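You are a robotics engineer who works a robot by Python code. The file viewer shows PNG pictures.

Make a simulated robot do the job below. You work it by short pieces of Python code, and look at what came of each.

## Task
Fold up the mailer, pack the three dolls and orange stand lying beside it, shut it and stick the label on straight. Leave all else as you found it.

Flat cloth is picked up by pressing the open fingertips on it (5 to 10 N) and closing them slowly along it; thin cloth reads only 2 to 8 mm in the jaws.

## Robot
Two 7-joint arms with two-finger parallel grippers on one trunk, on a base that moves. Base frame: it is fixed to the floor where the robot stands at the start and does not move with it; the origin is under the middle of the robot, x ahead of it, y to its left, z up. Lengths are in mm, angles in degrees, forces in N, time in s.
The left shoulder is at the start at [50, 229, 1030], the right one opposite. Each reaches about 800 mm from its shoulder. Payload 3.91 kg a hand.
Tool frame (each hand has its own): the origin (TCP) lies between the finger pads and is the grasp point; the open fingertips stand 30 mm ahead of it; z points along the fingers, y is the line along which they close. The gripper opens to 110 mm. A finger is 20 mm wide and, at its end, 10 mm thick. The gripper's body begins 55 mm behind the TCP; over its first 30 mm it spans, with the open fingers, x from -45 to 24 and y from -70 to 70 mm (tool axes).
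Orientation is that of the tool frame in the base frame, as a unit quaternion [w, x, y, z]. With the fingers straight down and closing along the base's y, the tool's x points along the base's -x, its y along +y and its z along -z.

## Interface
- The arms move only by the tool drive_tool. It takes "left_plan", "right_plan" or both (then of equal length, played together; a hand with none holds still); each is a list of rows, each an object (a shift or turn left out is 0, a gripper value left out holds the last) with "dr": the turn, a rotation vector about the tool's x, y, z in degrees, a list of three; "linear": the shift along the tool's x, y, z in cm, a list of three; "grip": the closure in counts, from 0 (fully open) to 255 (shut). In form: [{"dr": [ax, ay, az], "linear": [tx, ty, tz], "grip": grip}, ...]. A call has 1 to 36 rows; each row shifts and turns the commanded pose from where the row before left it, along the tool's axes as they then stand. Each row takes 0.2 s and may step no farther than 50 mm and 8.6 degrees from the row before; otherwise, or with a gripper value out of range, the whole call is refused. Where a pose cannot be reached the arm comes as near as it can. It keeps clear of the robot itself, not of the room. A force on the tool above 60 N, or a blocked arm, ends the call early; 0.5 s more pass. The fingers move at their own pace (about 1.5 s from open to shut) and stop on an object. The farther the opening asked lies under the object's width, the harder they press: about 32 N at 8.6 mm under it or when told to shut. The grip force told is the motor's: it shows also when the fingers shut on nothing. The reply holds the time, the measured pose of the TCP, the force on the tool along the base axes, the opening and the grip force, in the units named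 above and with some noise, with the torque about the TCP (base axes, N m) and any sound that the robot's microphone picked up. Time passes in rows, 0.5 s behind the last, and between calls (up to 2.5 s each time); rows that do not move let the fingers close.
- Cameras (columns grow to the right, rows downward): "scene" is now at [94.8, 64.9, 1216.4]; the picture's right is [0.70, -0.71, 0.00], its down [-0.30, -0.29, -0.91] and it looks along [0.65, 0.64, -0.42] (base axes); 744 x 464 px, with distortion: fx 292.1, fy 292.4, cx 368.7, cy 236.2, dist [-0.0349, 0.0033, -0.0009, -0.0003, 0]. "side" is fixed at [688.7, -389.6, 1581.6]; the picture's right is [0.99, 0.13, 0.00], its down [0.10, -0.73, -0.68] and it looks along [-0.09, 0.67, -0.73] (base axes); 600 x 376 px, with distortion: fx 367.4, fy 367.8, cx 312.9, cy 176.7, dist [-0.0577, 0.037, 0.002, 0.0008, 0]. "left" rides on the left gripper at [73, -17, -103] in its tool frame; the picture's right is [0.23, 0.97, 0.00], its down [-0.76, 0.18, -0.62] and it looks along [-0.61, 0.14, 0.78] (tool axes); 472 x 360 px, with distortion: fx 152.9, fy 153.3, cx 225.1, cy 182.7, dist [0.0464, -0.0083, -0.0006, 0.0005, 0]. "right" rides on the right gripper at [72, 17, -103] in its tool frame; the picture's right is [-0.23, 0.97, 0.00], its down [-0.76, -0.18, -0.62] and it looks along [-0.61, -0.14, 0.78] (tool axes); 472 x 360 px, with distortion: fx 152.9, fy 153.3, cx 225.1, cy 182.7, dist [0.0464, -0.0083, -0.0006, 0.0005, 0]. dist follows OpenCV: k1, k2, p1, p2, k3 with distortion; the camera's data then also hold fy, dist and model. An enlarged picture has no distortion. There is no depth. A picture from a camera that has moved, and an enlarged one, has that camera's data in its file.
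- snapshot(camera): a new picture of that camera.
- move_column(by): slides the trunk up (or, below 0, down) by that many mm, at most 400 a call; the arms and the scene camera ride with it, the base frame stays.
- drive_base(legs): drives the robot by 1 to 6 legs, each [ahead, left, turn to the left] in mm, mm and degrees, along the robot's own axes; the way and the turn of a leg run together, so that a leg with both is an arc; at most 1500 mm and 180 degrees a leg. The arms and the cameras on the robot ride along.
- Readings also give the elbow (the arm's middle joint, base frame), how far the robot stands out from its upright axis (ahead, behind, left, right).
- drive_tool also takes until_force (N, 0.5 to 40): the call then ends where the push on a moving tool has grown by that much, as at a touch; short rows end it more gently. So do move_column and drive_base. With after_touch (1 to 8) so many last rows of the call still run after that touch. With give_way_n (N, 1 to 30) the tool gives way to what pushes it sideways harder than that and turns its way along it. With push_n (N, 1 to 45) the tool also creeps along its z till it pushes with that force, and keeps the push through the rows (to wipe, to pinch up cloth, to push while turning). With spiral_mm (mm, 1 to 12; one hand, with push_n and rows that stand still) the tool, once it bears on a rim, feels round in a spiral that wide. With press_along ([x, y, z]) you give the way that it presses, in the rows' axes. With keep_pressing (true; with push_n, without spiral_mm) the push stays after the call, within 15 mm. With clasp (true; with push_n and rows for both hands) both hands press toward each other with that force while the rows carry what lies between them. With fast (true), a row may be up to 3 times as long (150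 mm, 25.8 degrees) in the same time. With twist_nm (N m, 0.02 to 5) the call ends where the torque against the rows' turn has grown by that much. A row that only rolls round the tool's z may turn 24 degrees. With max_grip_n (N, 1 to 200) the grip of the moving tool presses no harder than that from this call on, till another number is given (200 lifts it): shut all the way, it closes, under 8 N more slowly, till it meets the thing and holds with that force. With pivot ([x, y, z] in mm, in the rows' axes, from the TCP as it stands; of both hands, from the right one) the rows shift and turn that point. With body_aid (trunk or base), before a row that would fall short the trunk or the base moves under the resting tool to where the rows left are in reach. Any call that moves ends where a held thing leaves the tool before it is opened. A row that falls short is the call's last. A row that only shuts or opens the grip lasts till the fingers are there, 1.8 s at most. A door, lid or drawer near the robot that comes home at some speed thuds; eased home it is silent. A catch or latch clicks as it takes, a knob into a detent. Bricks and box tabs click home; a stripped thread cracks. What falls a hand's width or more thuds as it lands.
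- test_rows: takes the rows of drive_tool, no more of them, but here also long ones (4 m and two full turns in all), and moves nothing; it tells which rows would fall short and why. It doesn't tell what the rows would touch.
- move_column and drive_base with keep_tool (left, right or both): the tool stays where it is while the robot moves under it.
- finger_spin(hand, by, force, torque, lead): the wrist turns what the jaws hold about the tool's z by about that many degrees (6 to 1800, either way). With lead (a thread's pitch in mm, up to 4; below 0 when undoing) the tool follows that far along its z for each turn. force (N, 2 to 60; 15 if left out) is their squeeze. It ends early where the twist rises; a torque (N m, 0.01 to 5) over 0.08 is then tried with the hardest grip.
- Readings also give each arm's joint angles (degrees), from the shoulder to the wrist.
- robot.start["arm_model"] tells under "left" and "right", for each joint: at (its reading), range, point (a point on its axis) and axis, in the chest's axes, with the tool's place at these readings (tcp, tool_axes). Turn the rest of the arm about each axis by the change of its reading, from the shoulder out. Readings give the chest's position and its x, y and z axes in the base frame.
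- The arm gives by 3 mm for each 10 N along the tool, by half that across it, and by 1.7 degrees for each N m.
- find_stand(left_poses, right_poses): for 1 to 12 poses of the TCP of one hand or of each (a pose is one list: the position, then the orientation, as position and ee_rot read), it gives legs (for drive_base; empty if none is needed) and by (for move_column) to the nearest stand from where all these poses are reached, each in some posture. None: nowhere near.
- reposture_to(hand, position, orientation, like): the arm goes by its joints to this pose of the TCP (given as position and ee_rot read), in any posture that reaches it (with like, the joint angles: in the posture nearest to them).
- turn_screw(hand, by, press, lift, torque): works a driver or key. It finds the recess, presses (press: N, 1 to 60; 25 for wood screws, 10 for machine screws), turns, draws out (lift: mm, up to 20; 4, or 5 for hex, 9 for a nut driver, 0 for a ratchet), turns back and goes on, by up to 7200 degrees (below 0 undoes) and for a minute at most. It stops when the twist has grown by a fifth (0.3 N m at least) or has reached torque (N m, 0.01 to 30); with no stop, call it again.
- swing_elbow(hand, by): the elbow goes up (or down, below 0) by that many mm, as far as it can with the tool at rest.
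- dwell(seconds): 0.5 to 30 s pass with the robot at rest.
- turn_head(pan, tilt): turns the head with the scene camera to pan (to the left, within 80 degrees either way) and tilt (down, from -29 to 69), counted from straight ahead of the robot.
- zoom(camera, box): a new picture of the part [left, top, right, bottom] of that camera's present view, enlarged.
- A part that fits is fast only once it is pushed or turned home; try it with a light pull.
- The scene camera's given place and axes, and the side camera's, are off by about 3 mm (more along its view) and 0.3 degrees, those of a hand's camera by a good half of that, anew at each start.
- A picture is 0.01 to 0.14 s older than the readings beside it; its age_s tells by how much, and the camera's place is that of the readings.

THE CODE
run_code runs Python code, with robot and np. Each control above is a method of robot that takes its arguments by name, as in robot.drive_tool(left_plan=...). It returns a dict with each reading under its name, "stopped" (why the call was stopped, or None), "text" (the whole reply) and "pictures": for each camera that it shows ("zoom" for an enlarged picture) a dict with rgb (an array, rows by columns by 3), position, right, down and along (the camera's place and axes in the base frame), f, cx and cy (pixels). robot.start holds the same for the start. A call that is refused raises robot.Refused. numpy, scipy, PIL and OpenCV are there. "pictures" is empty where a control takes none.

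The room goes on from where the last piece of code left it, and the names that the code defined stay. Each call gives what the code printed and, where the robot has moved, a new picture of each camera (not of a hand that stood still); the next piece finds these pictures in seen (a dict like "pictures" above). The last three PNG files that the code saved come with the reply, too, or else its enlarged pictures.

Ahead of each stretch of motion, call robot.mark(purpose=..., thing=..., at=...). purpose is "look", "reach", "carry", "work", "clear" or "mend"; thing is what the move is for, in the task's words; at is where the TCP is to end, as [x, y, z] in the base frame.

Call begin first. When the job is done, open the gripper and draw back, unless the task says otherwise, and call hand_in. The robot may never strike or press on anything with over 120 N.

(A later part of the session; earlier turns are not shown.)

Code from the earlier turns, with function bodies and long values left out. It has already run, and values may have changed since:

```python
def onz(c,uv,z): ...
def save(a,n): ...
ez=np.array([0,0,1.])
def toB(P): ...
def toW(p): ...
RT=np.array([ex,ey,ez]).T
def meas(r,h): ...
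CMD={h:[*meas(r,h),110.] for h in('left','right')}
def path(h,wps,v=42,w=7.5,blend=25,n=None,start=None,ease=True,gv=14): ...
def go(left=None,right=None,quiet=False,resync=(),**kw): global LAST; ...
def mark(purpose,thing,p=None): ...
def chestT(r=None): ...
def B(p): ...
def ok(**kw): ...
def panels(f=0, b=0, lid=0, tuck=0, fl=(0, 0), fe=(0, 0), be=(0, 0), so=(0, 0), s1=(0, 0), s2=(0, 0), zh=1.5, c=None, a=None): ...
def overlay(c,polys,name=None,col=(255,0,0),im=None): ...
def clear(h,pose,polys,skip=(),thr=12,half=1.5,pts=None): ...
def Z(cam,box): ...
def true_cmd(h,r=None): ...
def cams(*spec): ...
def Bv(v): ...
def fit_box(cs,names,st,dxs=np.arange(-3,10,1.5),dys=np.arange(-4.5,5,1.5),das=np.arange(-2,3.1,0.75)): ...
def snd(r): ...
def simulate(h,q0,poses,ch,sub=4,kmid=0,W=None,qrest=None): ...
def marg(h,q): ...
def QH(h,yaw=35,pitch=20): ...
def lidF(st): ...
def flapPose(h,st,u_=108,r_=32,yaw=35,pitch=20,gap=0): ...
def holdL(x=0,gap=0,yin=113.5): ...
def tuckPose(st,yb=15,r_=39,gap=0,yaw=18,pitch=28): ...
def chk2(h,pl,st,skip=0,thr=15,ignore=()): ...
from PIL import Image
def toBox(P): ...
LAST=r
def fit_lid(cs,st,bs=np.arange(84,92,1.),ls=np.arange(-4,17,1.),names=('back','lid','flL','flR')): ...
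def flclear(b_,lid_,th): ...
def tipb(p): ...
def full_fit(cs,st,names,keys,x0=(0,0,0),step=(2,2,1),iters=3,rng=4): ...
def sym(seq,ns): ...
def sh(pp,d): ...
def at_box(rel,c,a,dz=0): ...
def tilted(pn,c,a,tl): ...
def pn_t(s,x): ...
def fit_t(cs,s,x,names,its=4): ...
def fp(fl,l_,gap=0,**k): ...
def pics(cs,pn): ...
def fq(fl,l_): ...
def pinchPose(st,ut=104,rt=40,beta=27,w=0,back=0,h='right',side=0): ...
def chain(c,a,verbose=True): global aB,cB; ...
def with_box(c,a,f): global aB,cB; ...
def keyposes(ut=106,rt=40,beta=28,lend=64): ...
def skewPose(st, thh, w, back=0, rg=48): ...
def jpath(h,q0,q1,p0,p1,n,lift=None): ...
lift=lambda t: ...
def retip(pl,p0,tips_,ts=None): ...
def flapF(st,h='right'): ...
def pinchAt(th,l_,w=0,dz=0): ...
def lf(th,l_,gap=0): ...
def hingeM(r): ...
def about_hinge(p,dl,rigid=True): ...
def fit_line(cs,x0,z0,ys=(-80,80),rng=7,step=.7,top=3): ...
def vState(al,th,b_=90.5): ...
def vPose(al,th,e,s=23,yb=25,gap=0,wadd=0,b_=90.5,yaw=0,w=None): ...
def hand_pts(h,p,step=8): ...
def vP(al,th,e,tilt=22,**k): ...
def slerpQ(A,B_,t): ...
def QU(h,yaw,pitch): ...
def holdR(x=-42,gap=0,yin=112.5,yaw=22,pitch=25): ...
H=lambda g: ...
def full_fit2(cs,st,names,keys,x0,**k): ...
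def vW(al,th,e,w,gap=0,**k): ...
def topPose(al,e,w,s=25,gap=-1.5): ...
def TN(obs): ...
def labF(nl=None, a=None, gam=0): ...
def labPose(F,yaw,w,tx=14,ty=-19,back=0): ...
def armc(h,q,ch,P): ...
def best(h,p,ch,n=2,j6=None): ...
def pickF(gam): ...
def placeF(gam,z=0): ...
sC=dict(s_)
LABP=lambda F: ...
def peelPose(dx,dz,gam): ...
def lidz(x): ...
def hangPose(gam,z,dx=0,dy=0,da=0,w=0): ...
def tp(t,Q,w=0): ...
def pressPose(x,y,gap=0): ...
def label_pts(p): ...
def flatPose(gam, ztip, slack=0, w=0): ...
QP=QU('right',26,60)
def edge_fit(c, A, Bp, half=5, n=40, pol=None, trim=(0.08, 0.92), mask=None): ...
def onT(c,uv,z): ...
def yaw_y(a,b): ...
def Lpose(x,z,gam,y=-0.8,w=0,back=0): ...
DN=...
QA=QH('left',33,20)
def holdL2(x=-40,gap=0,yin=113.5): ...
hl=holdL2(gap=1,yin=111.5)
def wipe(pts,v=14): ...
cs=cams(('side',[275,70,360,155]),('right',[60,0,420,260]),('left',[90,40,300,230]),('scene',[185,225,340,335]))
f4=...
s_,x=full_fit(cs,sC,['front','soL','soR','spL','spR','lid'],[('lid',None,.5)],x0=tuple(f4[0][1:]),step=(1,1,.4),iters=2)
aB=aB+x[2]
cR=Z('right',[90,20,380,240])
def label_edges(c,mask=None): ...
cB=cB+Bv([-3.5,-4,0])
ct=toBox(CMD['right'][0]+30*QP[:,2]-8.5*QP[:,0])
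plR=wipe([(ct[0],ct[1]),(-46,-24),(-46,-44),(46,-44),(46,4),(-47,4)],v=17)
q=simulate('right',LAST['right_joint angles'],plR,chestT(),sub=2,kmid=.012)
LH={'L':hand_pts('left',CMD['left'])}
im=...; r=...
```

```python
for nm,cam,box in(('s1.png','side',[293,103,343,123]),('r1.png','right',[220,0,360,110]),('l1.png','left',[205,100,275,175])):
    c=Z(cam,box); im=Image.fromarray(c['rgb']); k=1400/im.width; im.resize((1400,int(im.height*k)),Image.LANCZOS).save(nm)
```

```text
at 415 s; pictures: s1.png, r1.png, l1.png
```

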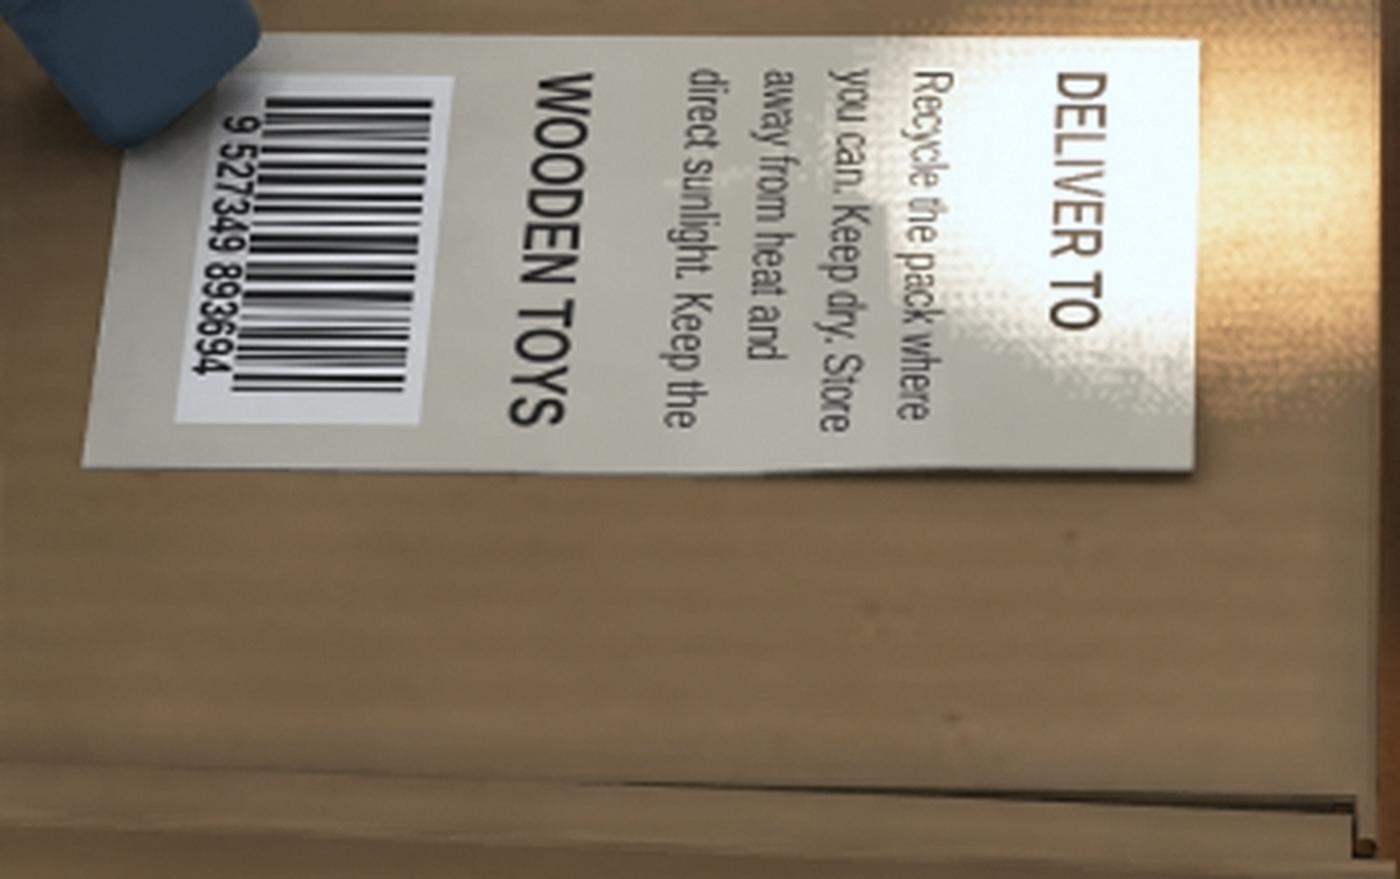

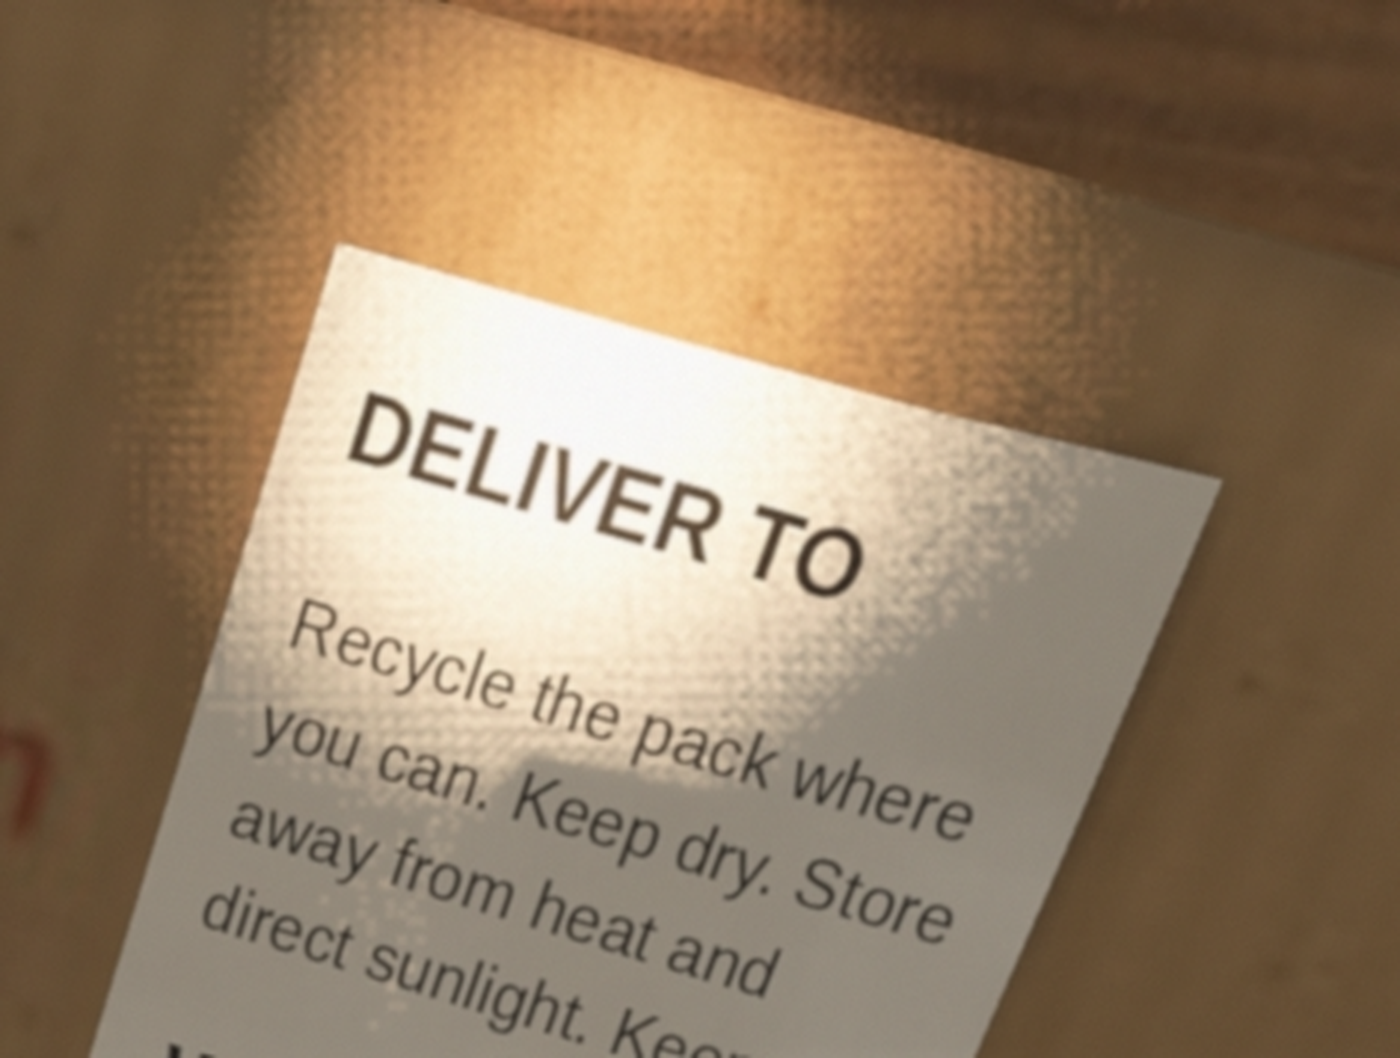

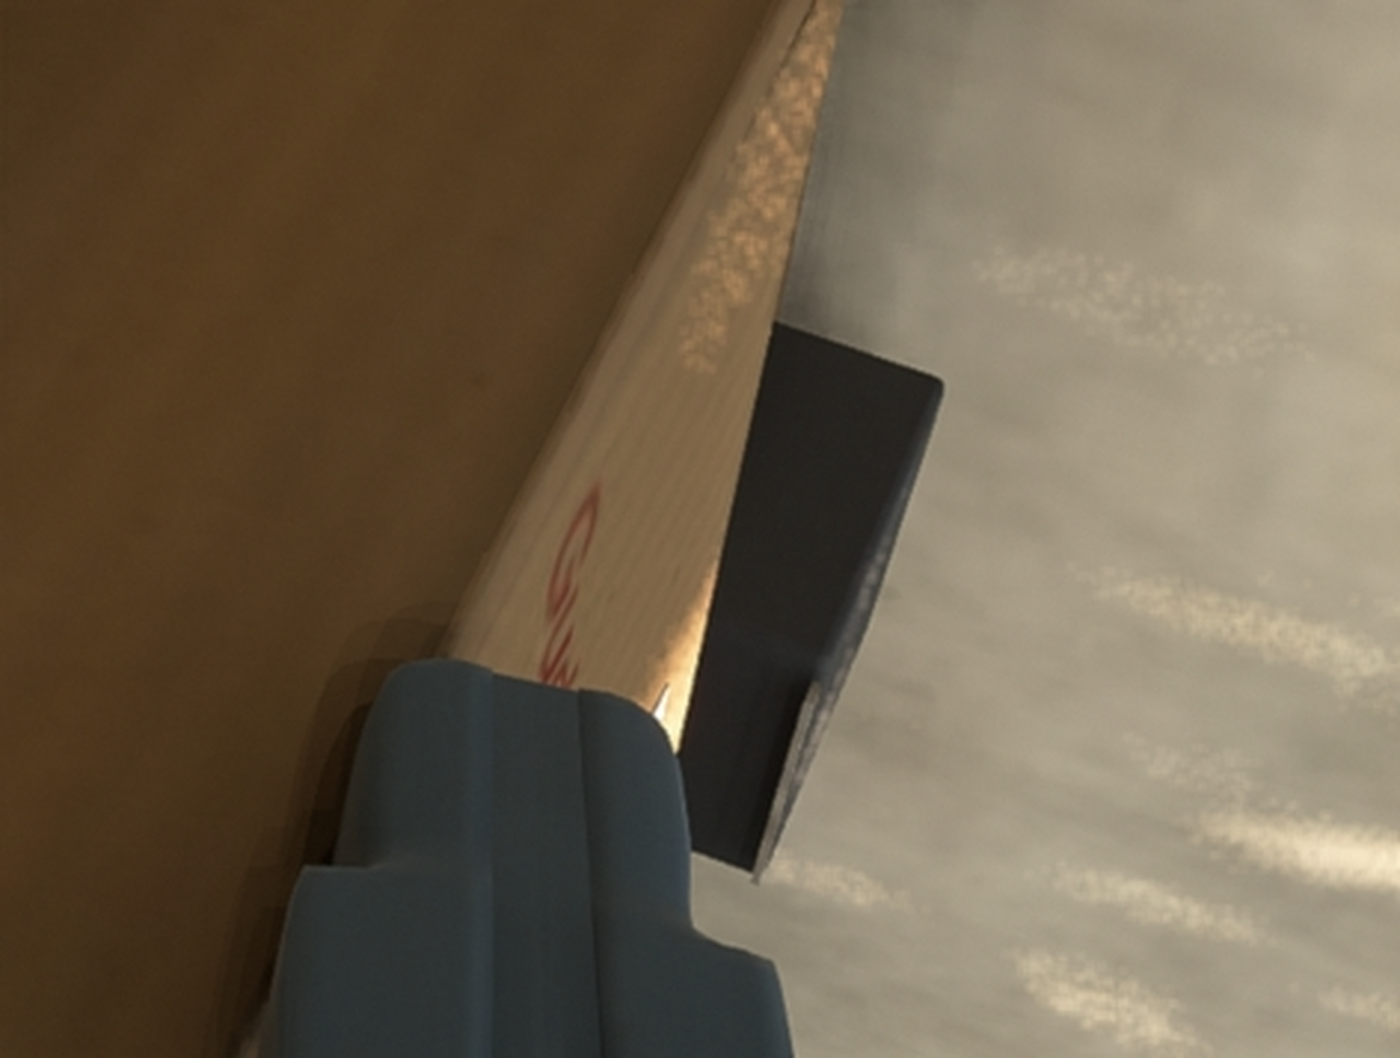

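```python
import inspect
print(cB, aB, CMD)
from PIL import Image
for c in ['scene','side']:
    r=robot.snapshot(camera=c)
    Image.fromarray(r['pictures'][c]['rgb']).resize((r['pictures'][c]['rgb'].shape[1]*2,r['pictures'][c]['rgb'].shape[0]*2),Image.LANCZOS).save(f'/tmp/{c}_now.png')
print(r['text'])
```

```text
[-94.55878871 -77.43165182   0.        ] -8.6 {'left': [array([-127.43639562,   62.55569576,   89.4       ]), array([[ 0.57071357,  0.28084957,  0.77162785],
       [ 0.82114921, -0.19519554, -0.53629533],
       [ 0.        ,  0.93969262, -0.34202014]]), 1], 'right': [array([-150.00037866,  -70.75546907,   97.8       ]), array([[ 7.89919192e-01,  4.09923034e-01,  4.56060058e-01],
       [ 3.55003761e-01, -9.12120116e-01,  2.04961517e-01],
       [ 5.00000000e-01,  2.77555756e-17, -8.66025404e-01]]), 1.0]}
taken
at 415 s; pictures: scene_now.png, side_now.png
```

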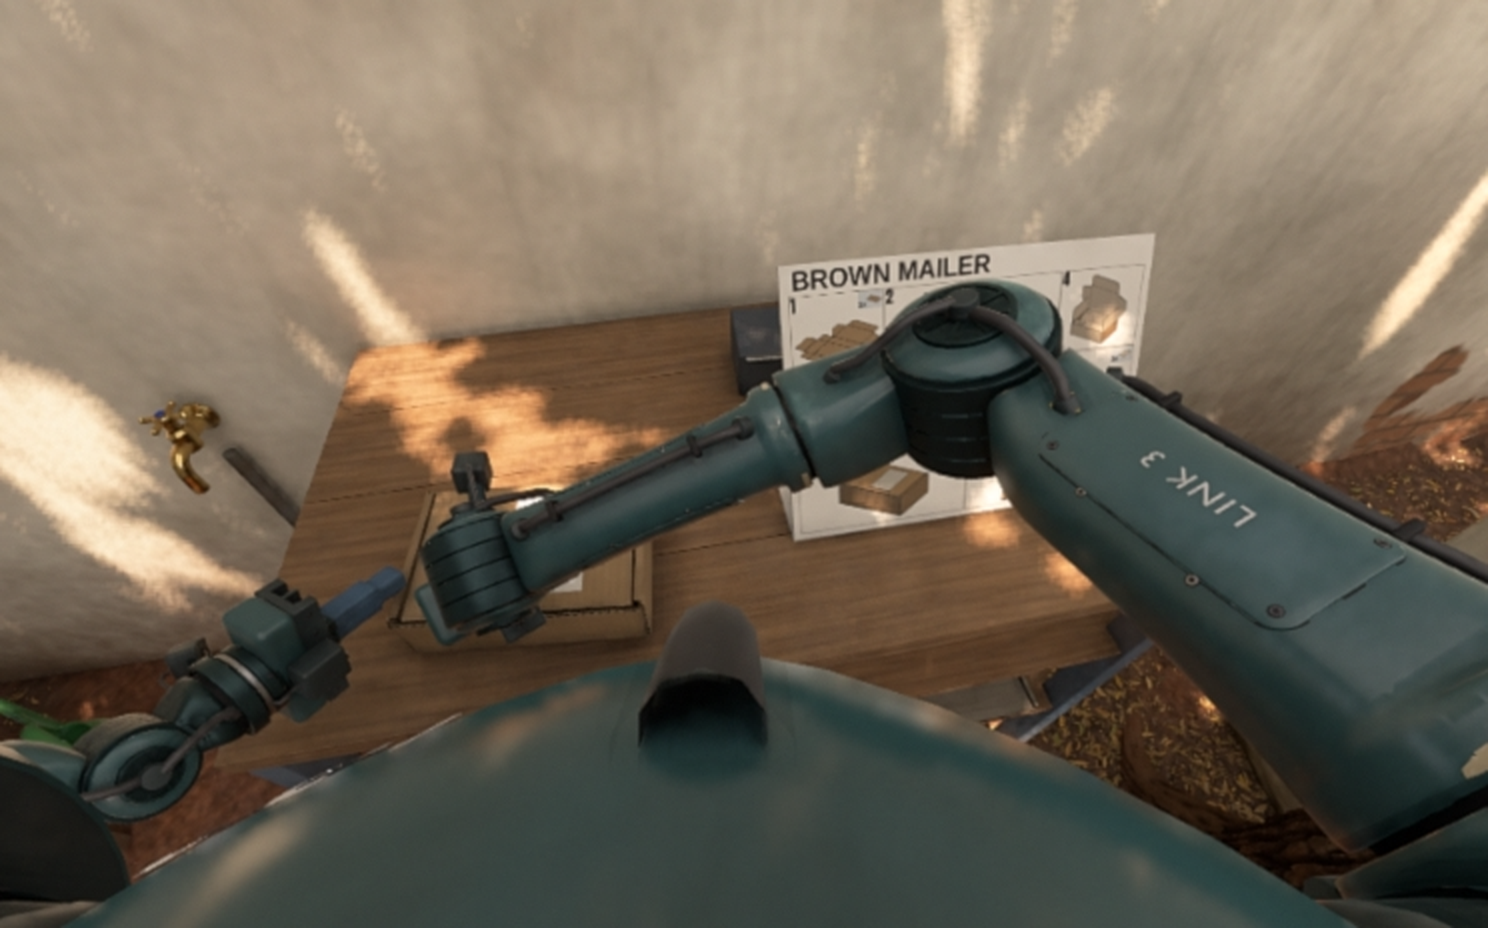

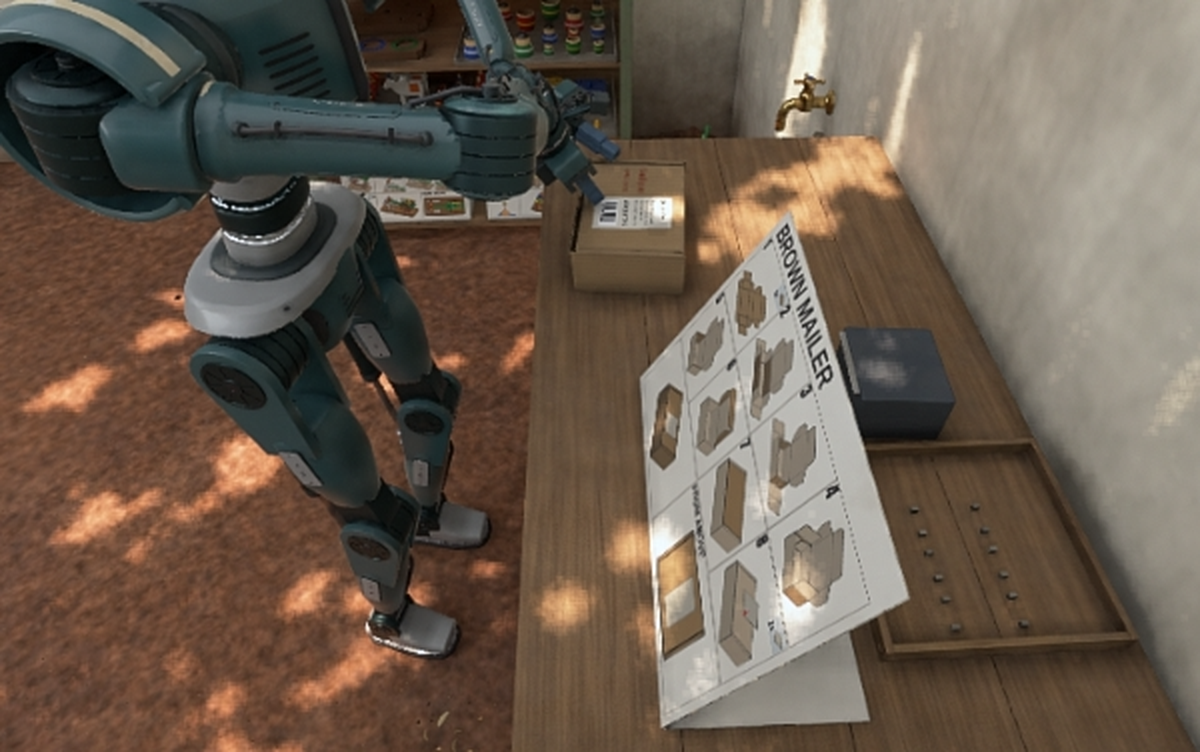

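```python
a=robot.zoom(camera='side',box=[275,70,375,150])['pictures']['zoom']
Image.fromarray(a['rgb']).save('/tmp/a.png')
b=robot.snapshot(camera='right')['pictures']['right']
Image.fromarray(b['rgb']).resize((944,720),Image.LANCZOS).save('/tmp/b.png')
c=robot.snapshot(camera='left')['pictures']['left']
Image.fromarray(c['rgb']).resize((944,720),Image.LANCZOS).save('/tmp/c.png')
```

```text
at 415 s; pictures: a.png, b.png, c.png
```

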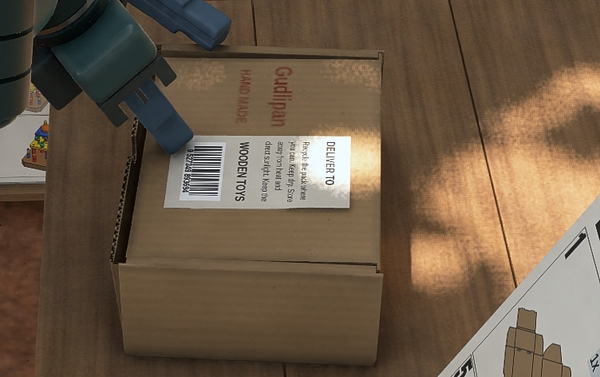

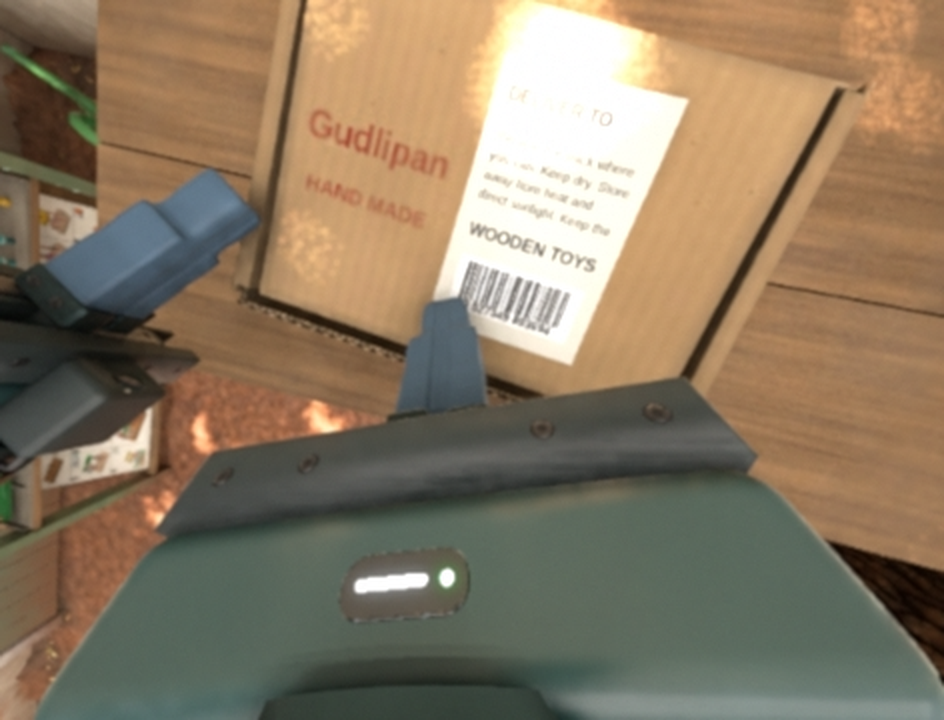

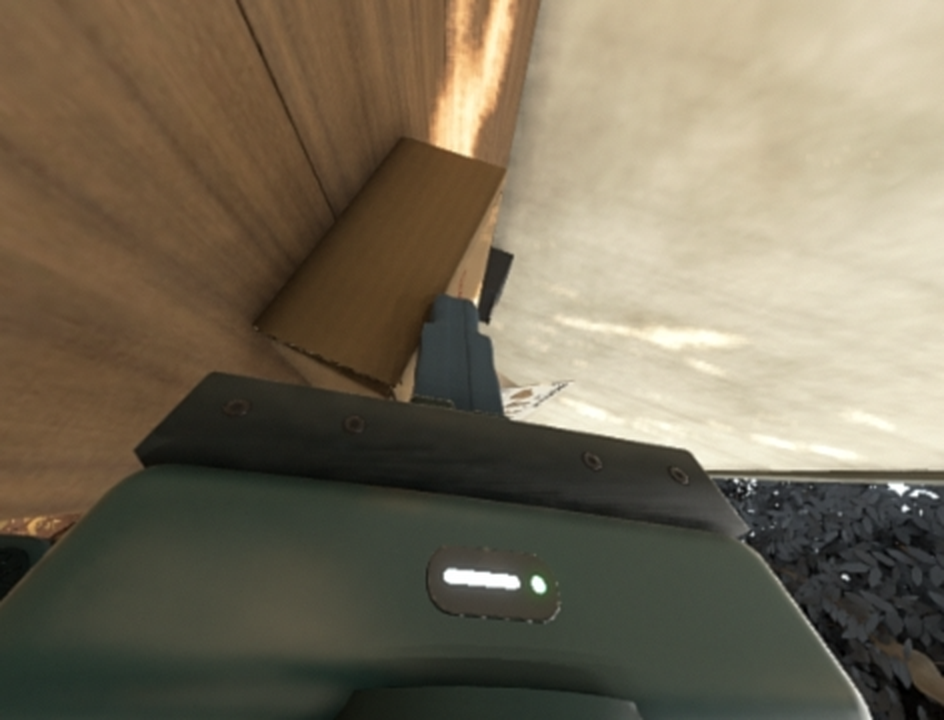

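```python
a=robot.zoom(camera='side',box=[295,85,345,120])['pictures']['zoom']
im=Image.fromarray(a['rgb']); print(im.size)
im.resize((im.size[0]*2,im.size[1]*2),Image.LANCZOS).save('/tmp/a.png')
b=robot.zoom(camera='right',box=[230,0,370,106])['pictures']['zoom']
im=Image.fromarray(b['rgb']); im.resize((im.size[0]*2,im.size[1]*2),Image.LANCZOS).save('/tmp/b.png')
c=robot.zoom(camera='left',box=[205,85,285,165])['pictures']['zoom']
im=Image.fromarray(c['rgb']); im.resize((im.size[0]*2,im.size[1]*2),Image.LANCZOS).save('/tmp/c.png')
print(DN)
```

```text
(600, 377)
[-0.5000000000000001, -5.551115123125783e-17, 0.8660254037844386]
at 415 s; pictures: a.png, b.png, c.png
```

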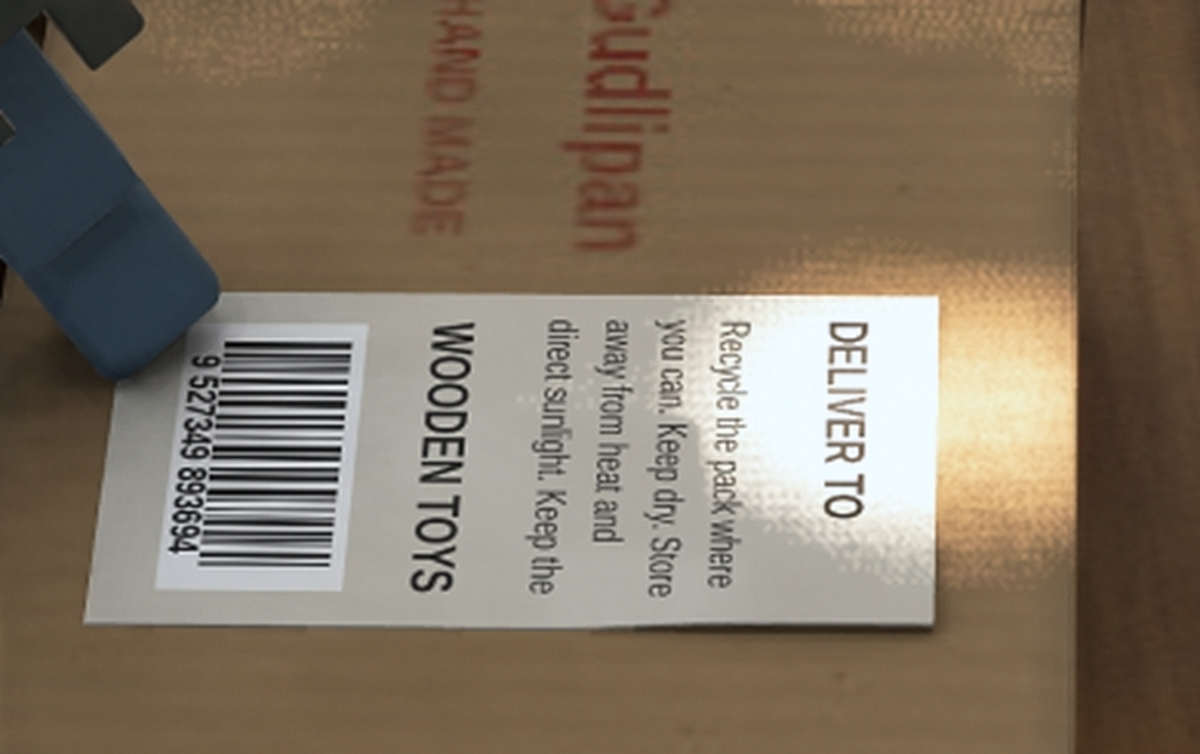

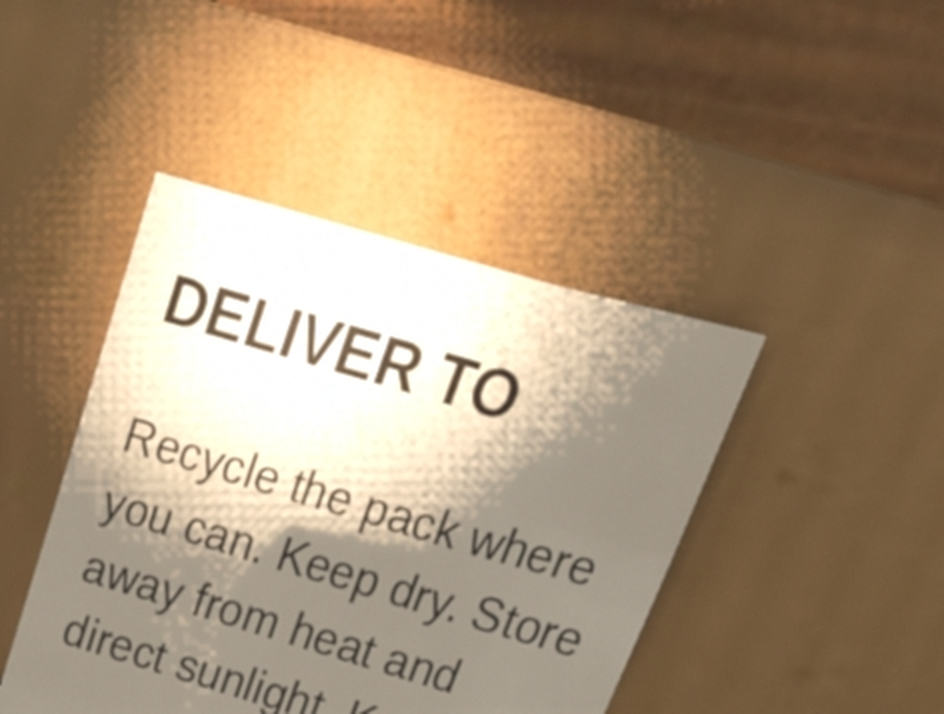

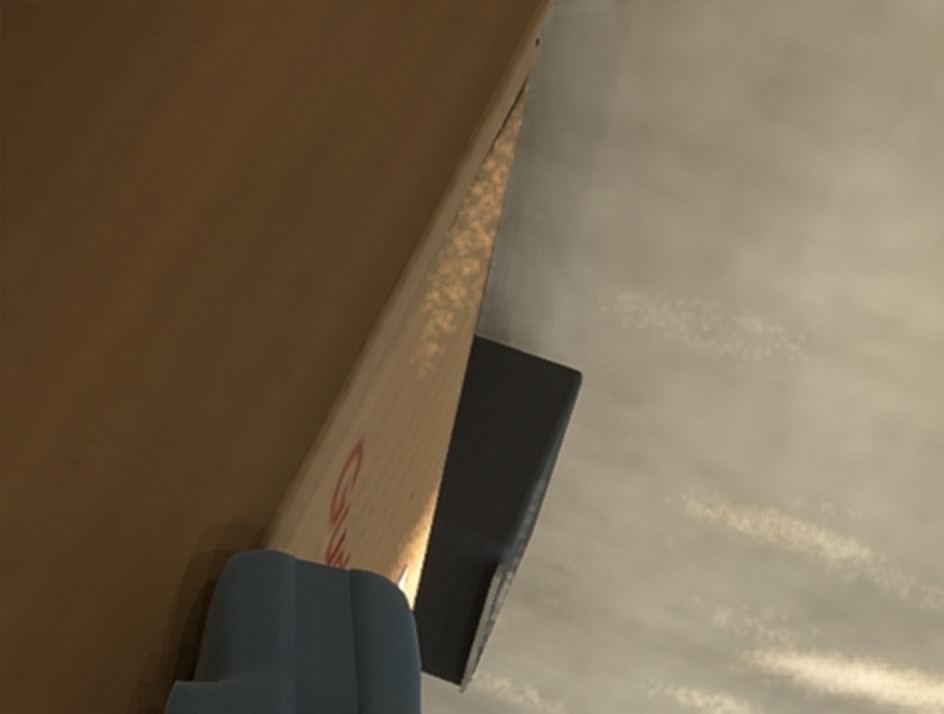

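```python
cz=Z('right',[230,0,370,106])
print(cz['rgb'].shape)
sc=cz['rgb'].shape[1]/944
FR=toB(onz(cz,np.array([766,337])*sc,toW([0,0,74.6])[2])); FL=toB(onz(cz,np.array([157,172])*sc,toW([0,0,74.6])[2]))
print('far right',FR.round(1),toBox(FR).round(1),'far left',FL.round(1),toBox(FL).round(1),np.linalg.norm(FR-FL), np.degrees(np.arctan2(*(FL-FR)[[1,0]]))-90)
ey=(FL-FR)/np.linalg.norm(FL-FR); ex=np.array([ey[1],-ey[0],0])
tgt=toBox(FR-17*ex+11*ey); print(tgt)
p0=CMD['right'][0]
print('now', toBox(p0-QP[:,0]*8.5+30*QP[:,2]).round(1))
up=(p0+np.array([0,0,9]),QP,1)
pl=path('right',[up,pressPose(tgt[0],tgt[1],8),pressPose(tgt[0],tgt[1],1.5)],v=30,blend=6)
print(len(pl)); ok(right=pl)
ch=chestT(LAST) if 'r' in inspect.signature(chestT).parameters or len(inspect.signature(chestT).parameters) else chestT()
print(simulate('right',LAST['right_joint angles'],pl,ch).round())
```

```text
(357, 472, 3)
far right [ -34.5 -138.9   74.6] [ 68.6 -51.8  74.6] far left [-27.8 -64.4  74.6] [64.1 22.9 74.6] 74.80638157469198 -5.159246336030009
[ 50.9217456  -41.85953793  74.6       ]
now [-49.4   2.4  67.6]
6
test 6 rows, step 1 : every row is in reach
[[  73.  -40. -111.   65.   52.  -69.  -97.]
 [  75.  -37. -111.   66.   52.  -68.  -99.]
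 [  76.  -35. -110.   66.   53.  -66. -101.]
 [  76.  -32. -109.   66.   54.  -65. -103.]
 [  77.  -30. -108.   66.   55.  -63. -106.]
 [  77.  -29. -109.   65.   55.  -62. -107.]]
at 415 s; pictures: scene, side, 945_zoom.png
```

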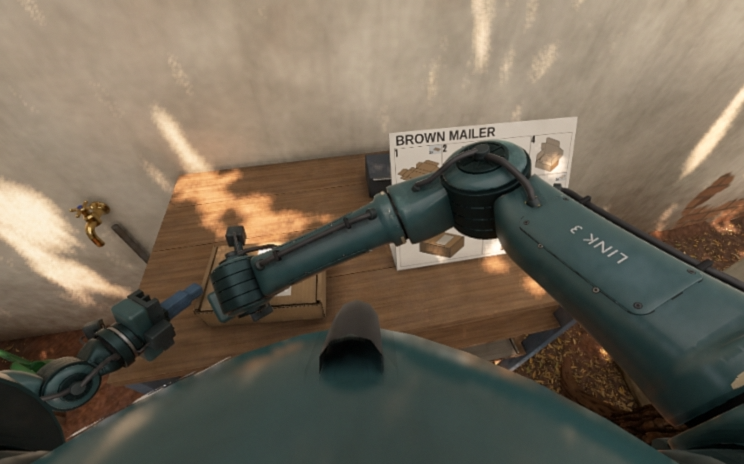

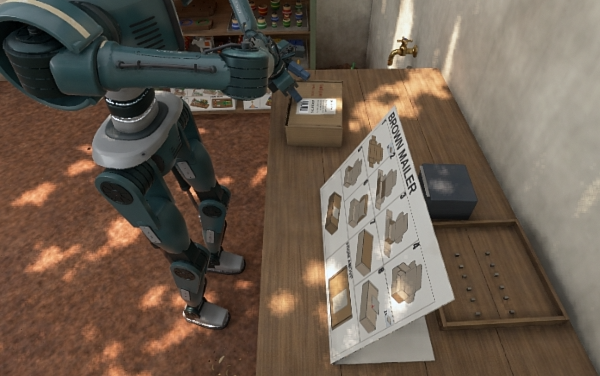

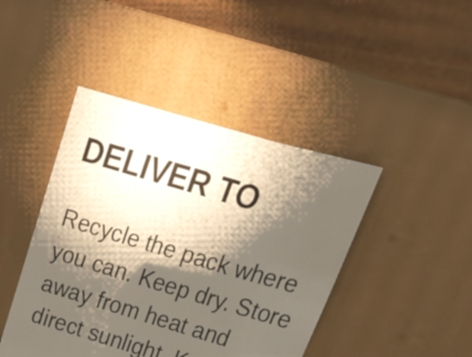

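```python
e=pressPose(tgt[0],tgt[1],0)
mark('work','label',e[0])
pl=path('right',[up,pressPose(tgt[0],tgt[1],7),pressPose(tgt[0],tgt[1],1.0)],v=30,blend=6)
r=go(right=pl)
if not r['stopped']:
    r=go(right=[tuple(CMD['right'])]*9,push_n=14,press_along=DN)
    print(toBox(meas(r,'right')[0]-QP[:,0]*8.5+30*QP[:,2]).round(1))
a=robot.zoom(camera='side',box=[295,85,345,120])['pictures']['zoom']
im=Image.fromarray(a['rgb']); im.resize((im.size[0]*2,im.size[1]*2),Image.LANCZOS).save('/tmp/a.png')
```

```text
t 417.3 stopped: None
 left: p [-138.8   24.7   88.5] -cmd [-11.3 -37.8  -0.9] rot err [-1.7 -0.   0.1] F [-3.6  0.5 19.1] T [-0.33 -0.31 -0.07] w 0.0 gf 21.2 q [0, 86, -62, 116, -92, -36, 63] elb [-452.  202.  388.]
 right: p [ -19.4 -138.3  104.8] -cmd [38.  -8.7 -0.6] rot err [0.1 0.  0.3] F [-1.1  0.8  0.6] T [-0.01 -0.01  0.02] w 0.0 gf 25.4 q [82, -7, -110, 78, 57, -54, -114] elb [-104. -481.  374.]
  | right joints allow a turn about the tool's z of: [280.0, -70.0]
  | stops so far: 1
t 419.3 stopped: None
 left: p [-138.7   24.3   88.4] -cmd [-11.3 -38.2  -1. ] rot err [-1.9  0.1  0.1] F [-2.   0.9 20. ] T [-0.34 -0.36 -0.02] w 0.0 gf 21.6 q [0, 86, -61, 116, -92, -36, 63] elb [-454.  204.  384.]
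 right: p [ -21.6 -137.4  103.9] -cmd [35.8 -7.8 -1.5] rot err [-0.2  0.7  0.1] F [-0.6 -2.4 13.2] T [-0.09 -0.07 -0.04] w 0.0 gf 25.2 q [82, -7, -110, 78, 56, -54, -113] elb [-107. -480.  370.]
  | left_mean force: [-1.81, 0.61, 19.08]
  | right_mean force: [-0.46, -2.81, 12.54]
  | right joints allow a turn about the tool's z of: [270.0, -70.0]
  | stops so far: 1
[ 87.5 -44.3  73.7]
at 419 s; pictures: scene, right, side, a.png
```

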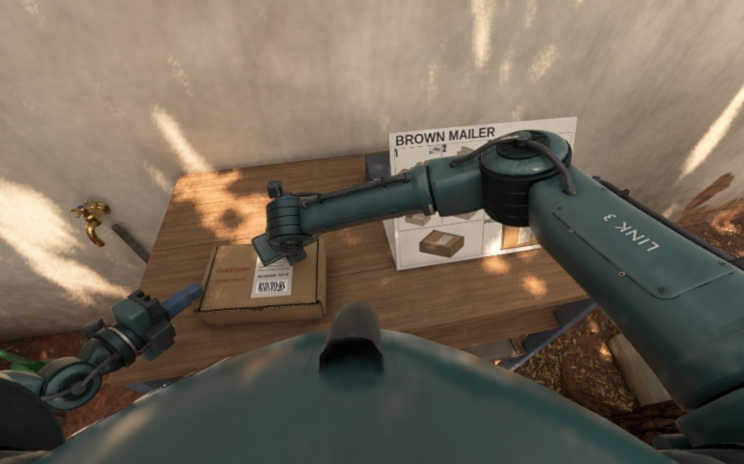

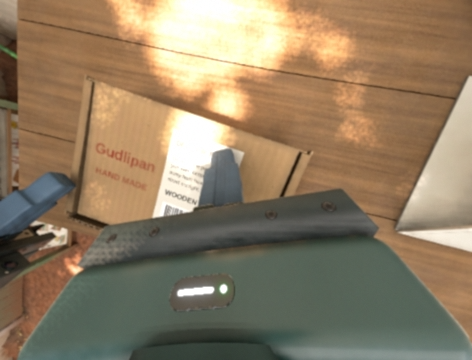

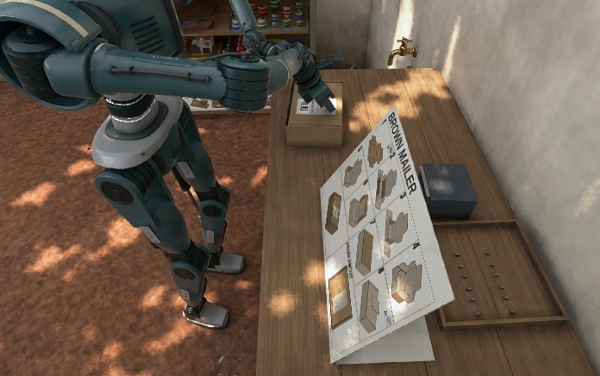

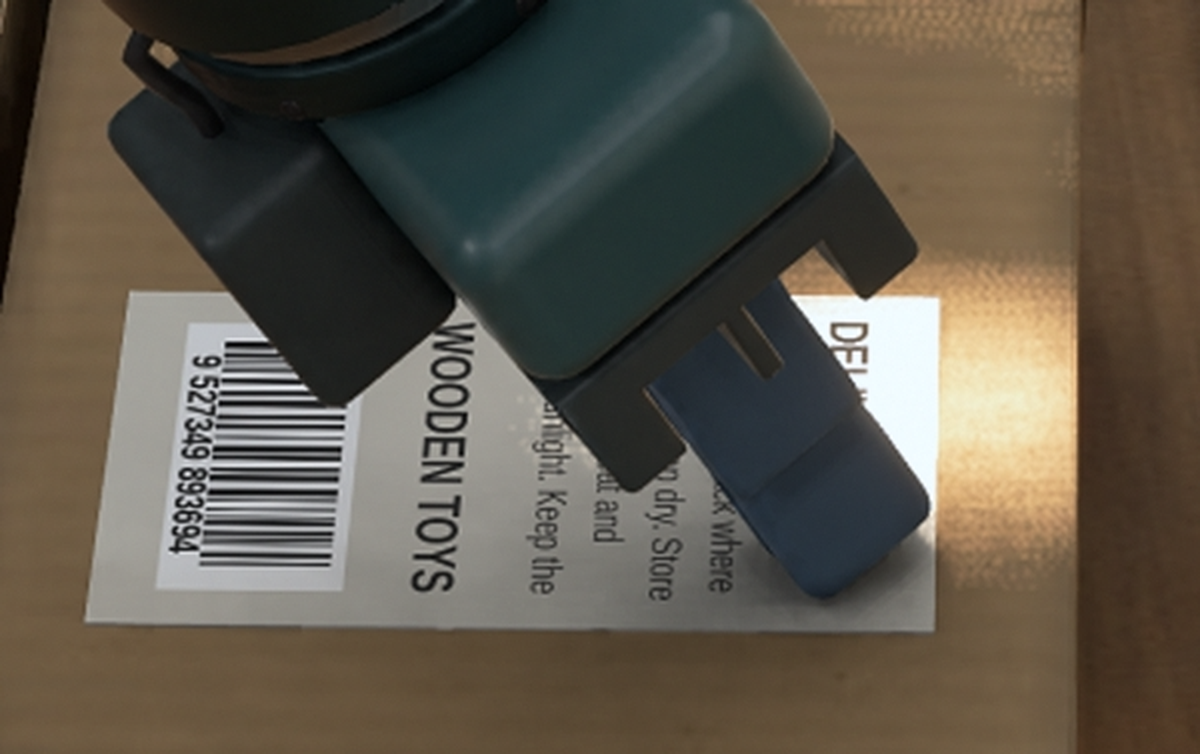

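```python
ex,ey=RT[:,0].copy(),RT[:,1].copy()
print(ez)
for h in ('left','right'):
    print(h,meas(LAST,h)[0].round(1),true_cmd(h).round(1))
CMD['right'][0]=true_cmd('right'); CMD['left'][0]=true_cmd('left')
pR=CMD['right'][0].copy(); pL=CMD['left'][0].copy(); QR_=CMD['right'][1]; QL_=CMD['left'][1]
endR=np.array([-175.,-235.,215.]); endL=np.array([-205.,150.,165.])
wR=[(pR+[-4,-2,35],QR_,1),(pR+[-40,-35,85],QR_,50),(endR,QR_,110)]
wL=[(pL+[-4,8,24],QL_,1),(pL+[-38,48,52],QL_,25),(endL,QL_,110)]
plR=path('right',wR,v=30,n=12,gv=16); plL=path('left',wL,v=25,n=len(plR),gv=16)
plR=path('right',wR,v=30,n=len(plL),gv=16)
print(len(plR),len(plL)); ok(left=plL,right=plR)
ch=chestT(LAST)
print(simulate('right',LAST['right_joint angles'],plR,ch).round()[::2])
print(simulate('left',LAST['left_joint angles'],plL,ch).round()[::2])
for p_ in plL: print(tipb(p_),round(p_[2]))
for p_ in plR: print(tipb(p_),round(p_[2]))
```

```text
[0. 0. 1.]
left [-127.4   60.2   88.4] [-125.9   59.5   82.1]
right [ -57.3 -126.8  103.9] [ -57.2 -126.1   98.1]
12 12
test 12 rows, step 1 : every row is in reach
[[  82.   -7. -110.   78.   57.  -55. -114.]
 [  86.   -4. -107.   85.   59.  -58. -113.]
 [  89.   -0. -106.   93.   60.  -61. -110.]
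 [  92.    4. -105.  101.   60.  -63. -107.]
 [  94.   10. -105.  112.   59.  -66. -103.]
 [  96.   16. -105.  121.   58.  -68. -100.]]
[[   1.   87.  -61.  117.  -90.  -35.   63.]
 [  -1.   96.  -63.  121.  -92.  -40.   68.]
 [  -3.  103.  -67.  123.  -97.  -47.   74.]
 [  -4.  106.  -69.  123.  -99.  -50.   76.]
 [  -5.  109.  -71.  124. -101.  -54.   79.]
 [  -6.  112.  -74.  124. -103.  -58.   81.]]
[-28.2 121.   81. ] 1
[-35.8 129.1  96.9] 2
[-48.1 140.1 107.6] 11
[-61.2 151.4 116.9] 19
[-72.9 161.1 124.9] 28
[-79.7 166.6 129.6] 41
[-86.6 172.  134.1] 53
[-93.6 177.3 138.7] 66
[-100.5  182.6  143.3] 79
[-107.5  187.9  147.9] 91
[-114.4  193.3  152.5] 104
[-117.9  195.9  154.7] 110
[ 55.7 -35.2  83. ] 1
[ 51.9 -38.9 104.1] 1
[ 46.6 -45.2 117.2] 11
[ 39.7 -53.7 129.1] 22
[ 32.4 -62.7 140.9] 34
[ 24.6 -72.5 151.3] 46
[ 14.1 -85.8 160.6] 57
[   1.5 -102.   167.3] 69
[ -11.3 -118.5  173.5] 81
[ -24.2 -135.   179.7] 92
[ -37.  -151.5  185.9] 104
[ -43.4 -159.7  189. ] 110
at 419 s; pictures: scene, side
```

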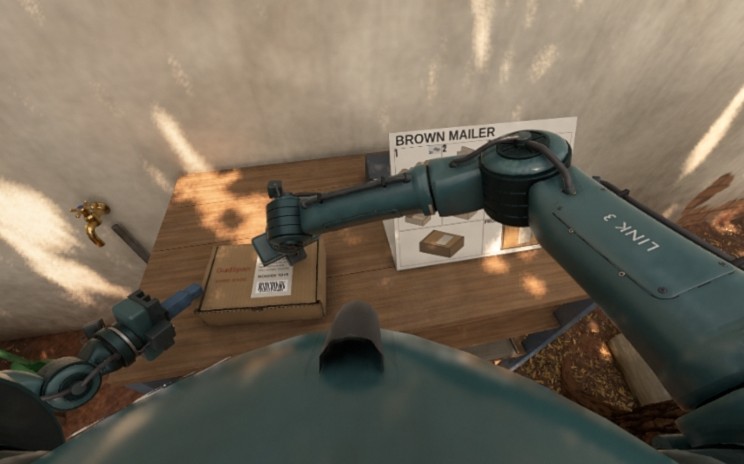

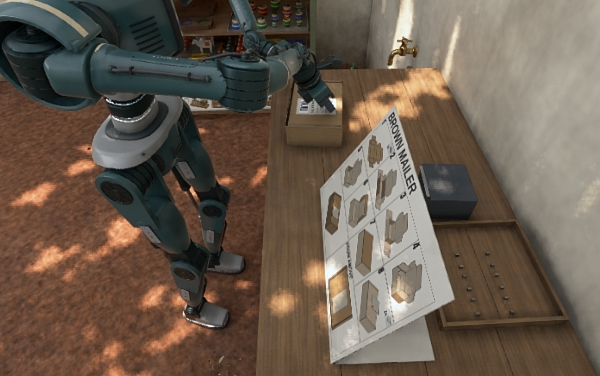

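```python
endL=np.array([-212.,166.,172.])
wL=[(pL+[-4,8,24],QL_,1),(pL+[-38,48,52],QL_,25),(endL,QL_,110)]
plL=path('left',wL,v=25,n=12,gv=16); plR=path('right',wR,v=30,n=len(plL),gv=16)
if ok(left=plL,right=plR):
    mark('clear','mailer',endR)
    r=go(left=plL,right=plR)
a=robot.zoom(camera='side',box=[295,85,345,120])['pictures']['zoom']
im=Image.fromarray(a['rgb']); im.resize((im.size[0]*2,im.size[1]*2),Image.LANCZOS).save('/tmp/a.png')
b=robot.zoom(camera='scene',box=[180,225,350,335])['pictures']['zoom']
im=Image.fromarray(b['rgb']); im.resize((im.size[0]*3//2,im.size[1]*3//2),Image.LANCZOS).save('/tmp/b.png')
c=robot.zoom(camera='side',box=[270,72,370,152])['pictures']['zoom']
im=Image.fromarray(c['rgb']); im.resize((im.size[0]*2,im.size[1]*2),Image.LANCZOS).save('/tmp/c.png')
```

```text
test 12 rows, step 1 : every row is in reach
t 422.2 stopped: None
 left: p [-213.8  169.7  169.4] -cmd [-1.8  3.7 -2.6] rot err [ 0.3  0.1 -0.1] F [ 0.5  0.3 -0.1] T [-0.02 -0.03  0.02] w 109.8 gf 0.1 q [-7, 115, -77, 122, -106, -63, 84] elb [-376.  296.  534.]
 right: p [-173.6 -236.4  212.7] -cmd [ 1.4 -1.4 -2.3] rot err [-0.   0.3 -0.1] F [-1.   0.3 -0.4] T [0.02 0.05 0.01] w 109.8 gf 0.0 q [96, 18, -105, 124, 56, -69, -99] elb [-254. -569.  445.]
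  | left joints allow a turn about the tool's z of: [260.0, -90.0]
  | right joints allow a turn about the tool's z of: [330.0, -140.0]
  | stops so far: 1
at 422 s; pictures: scene, right, left, side, a.png, b.png, c.png
```

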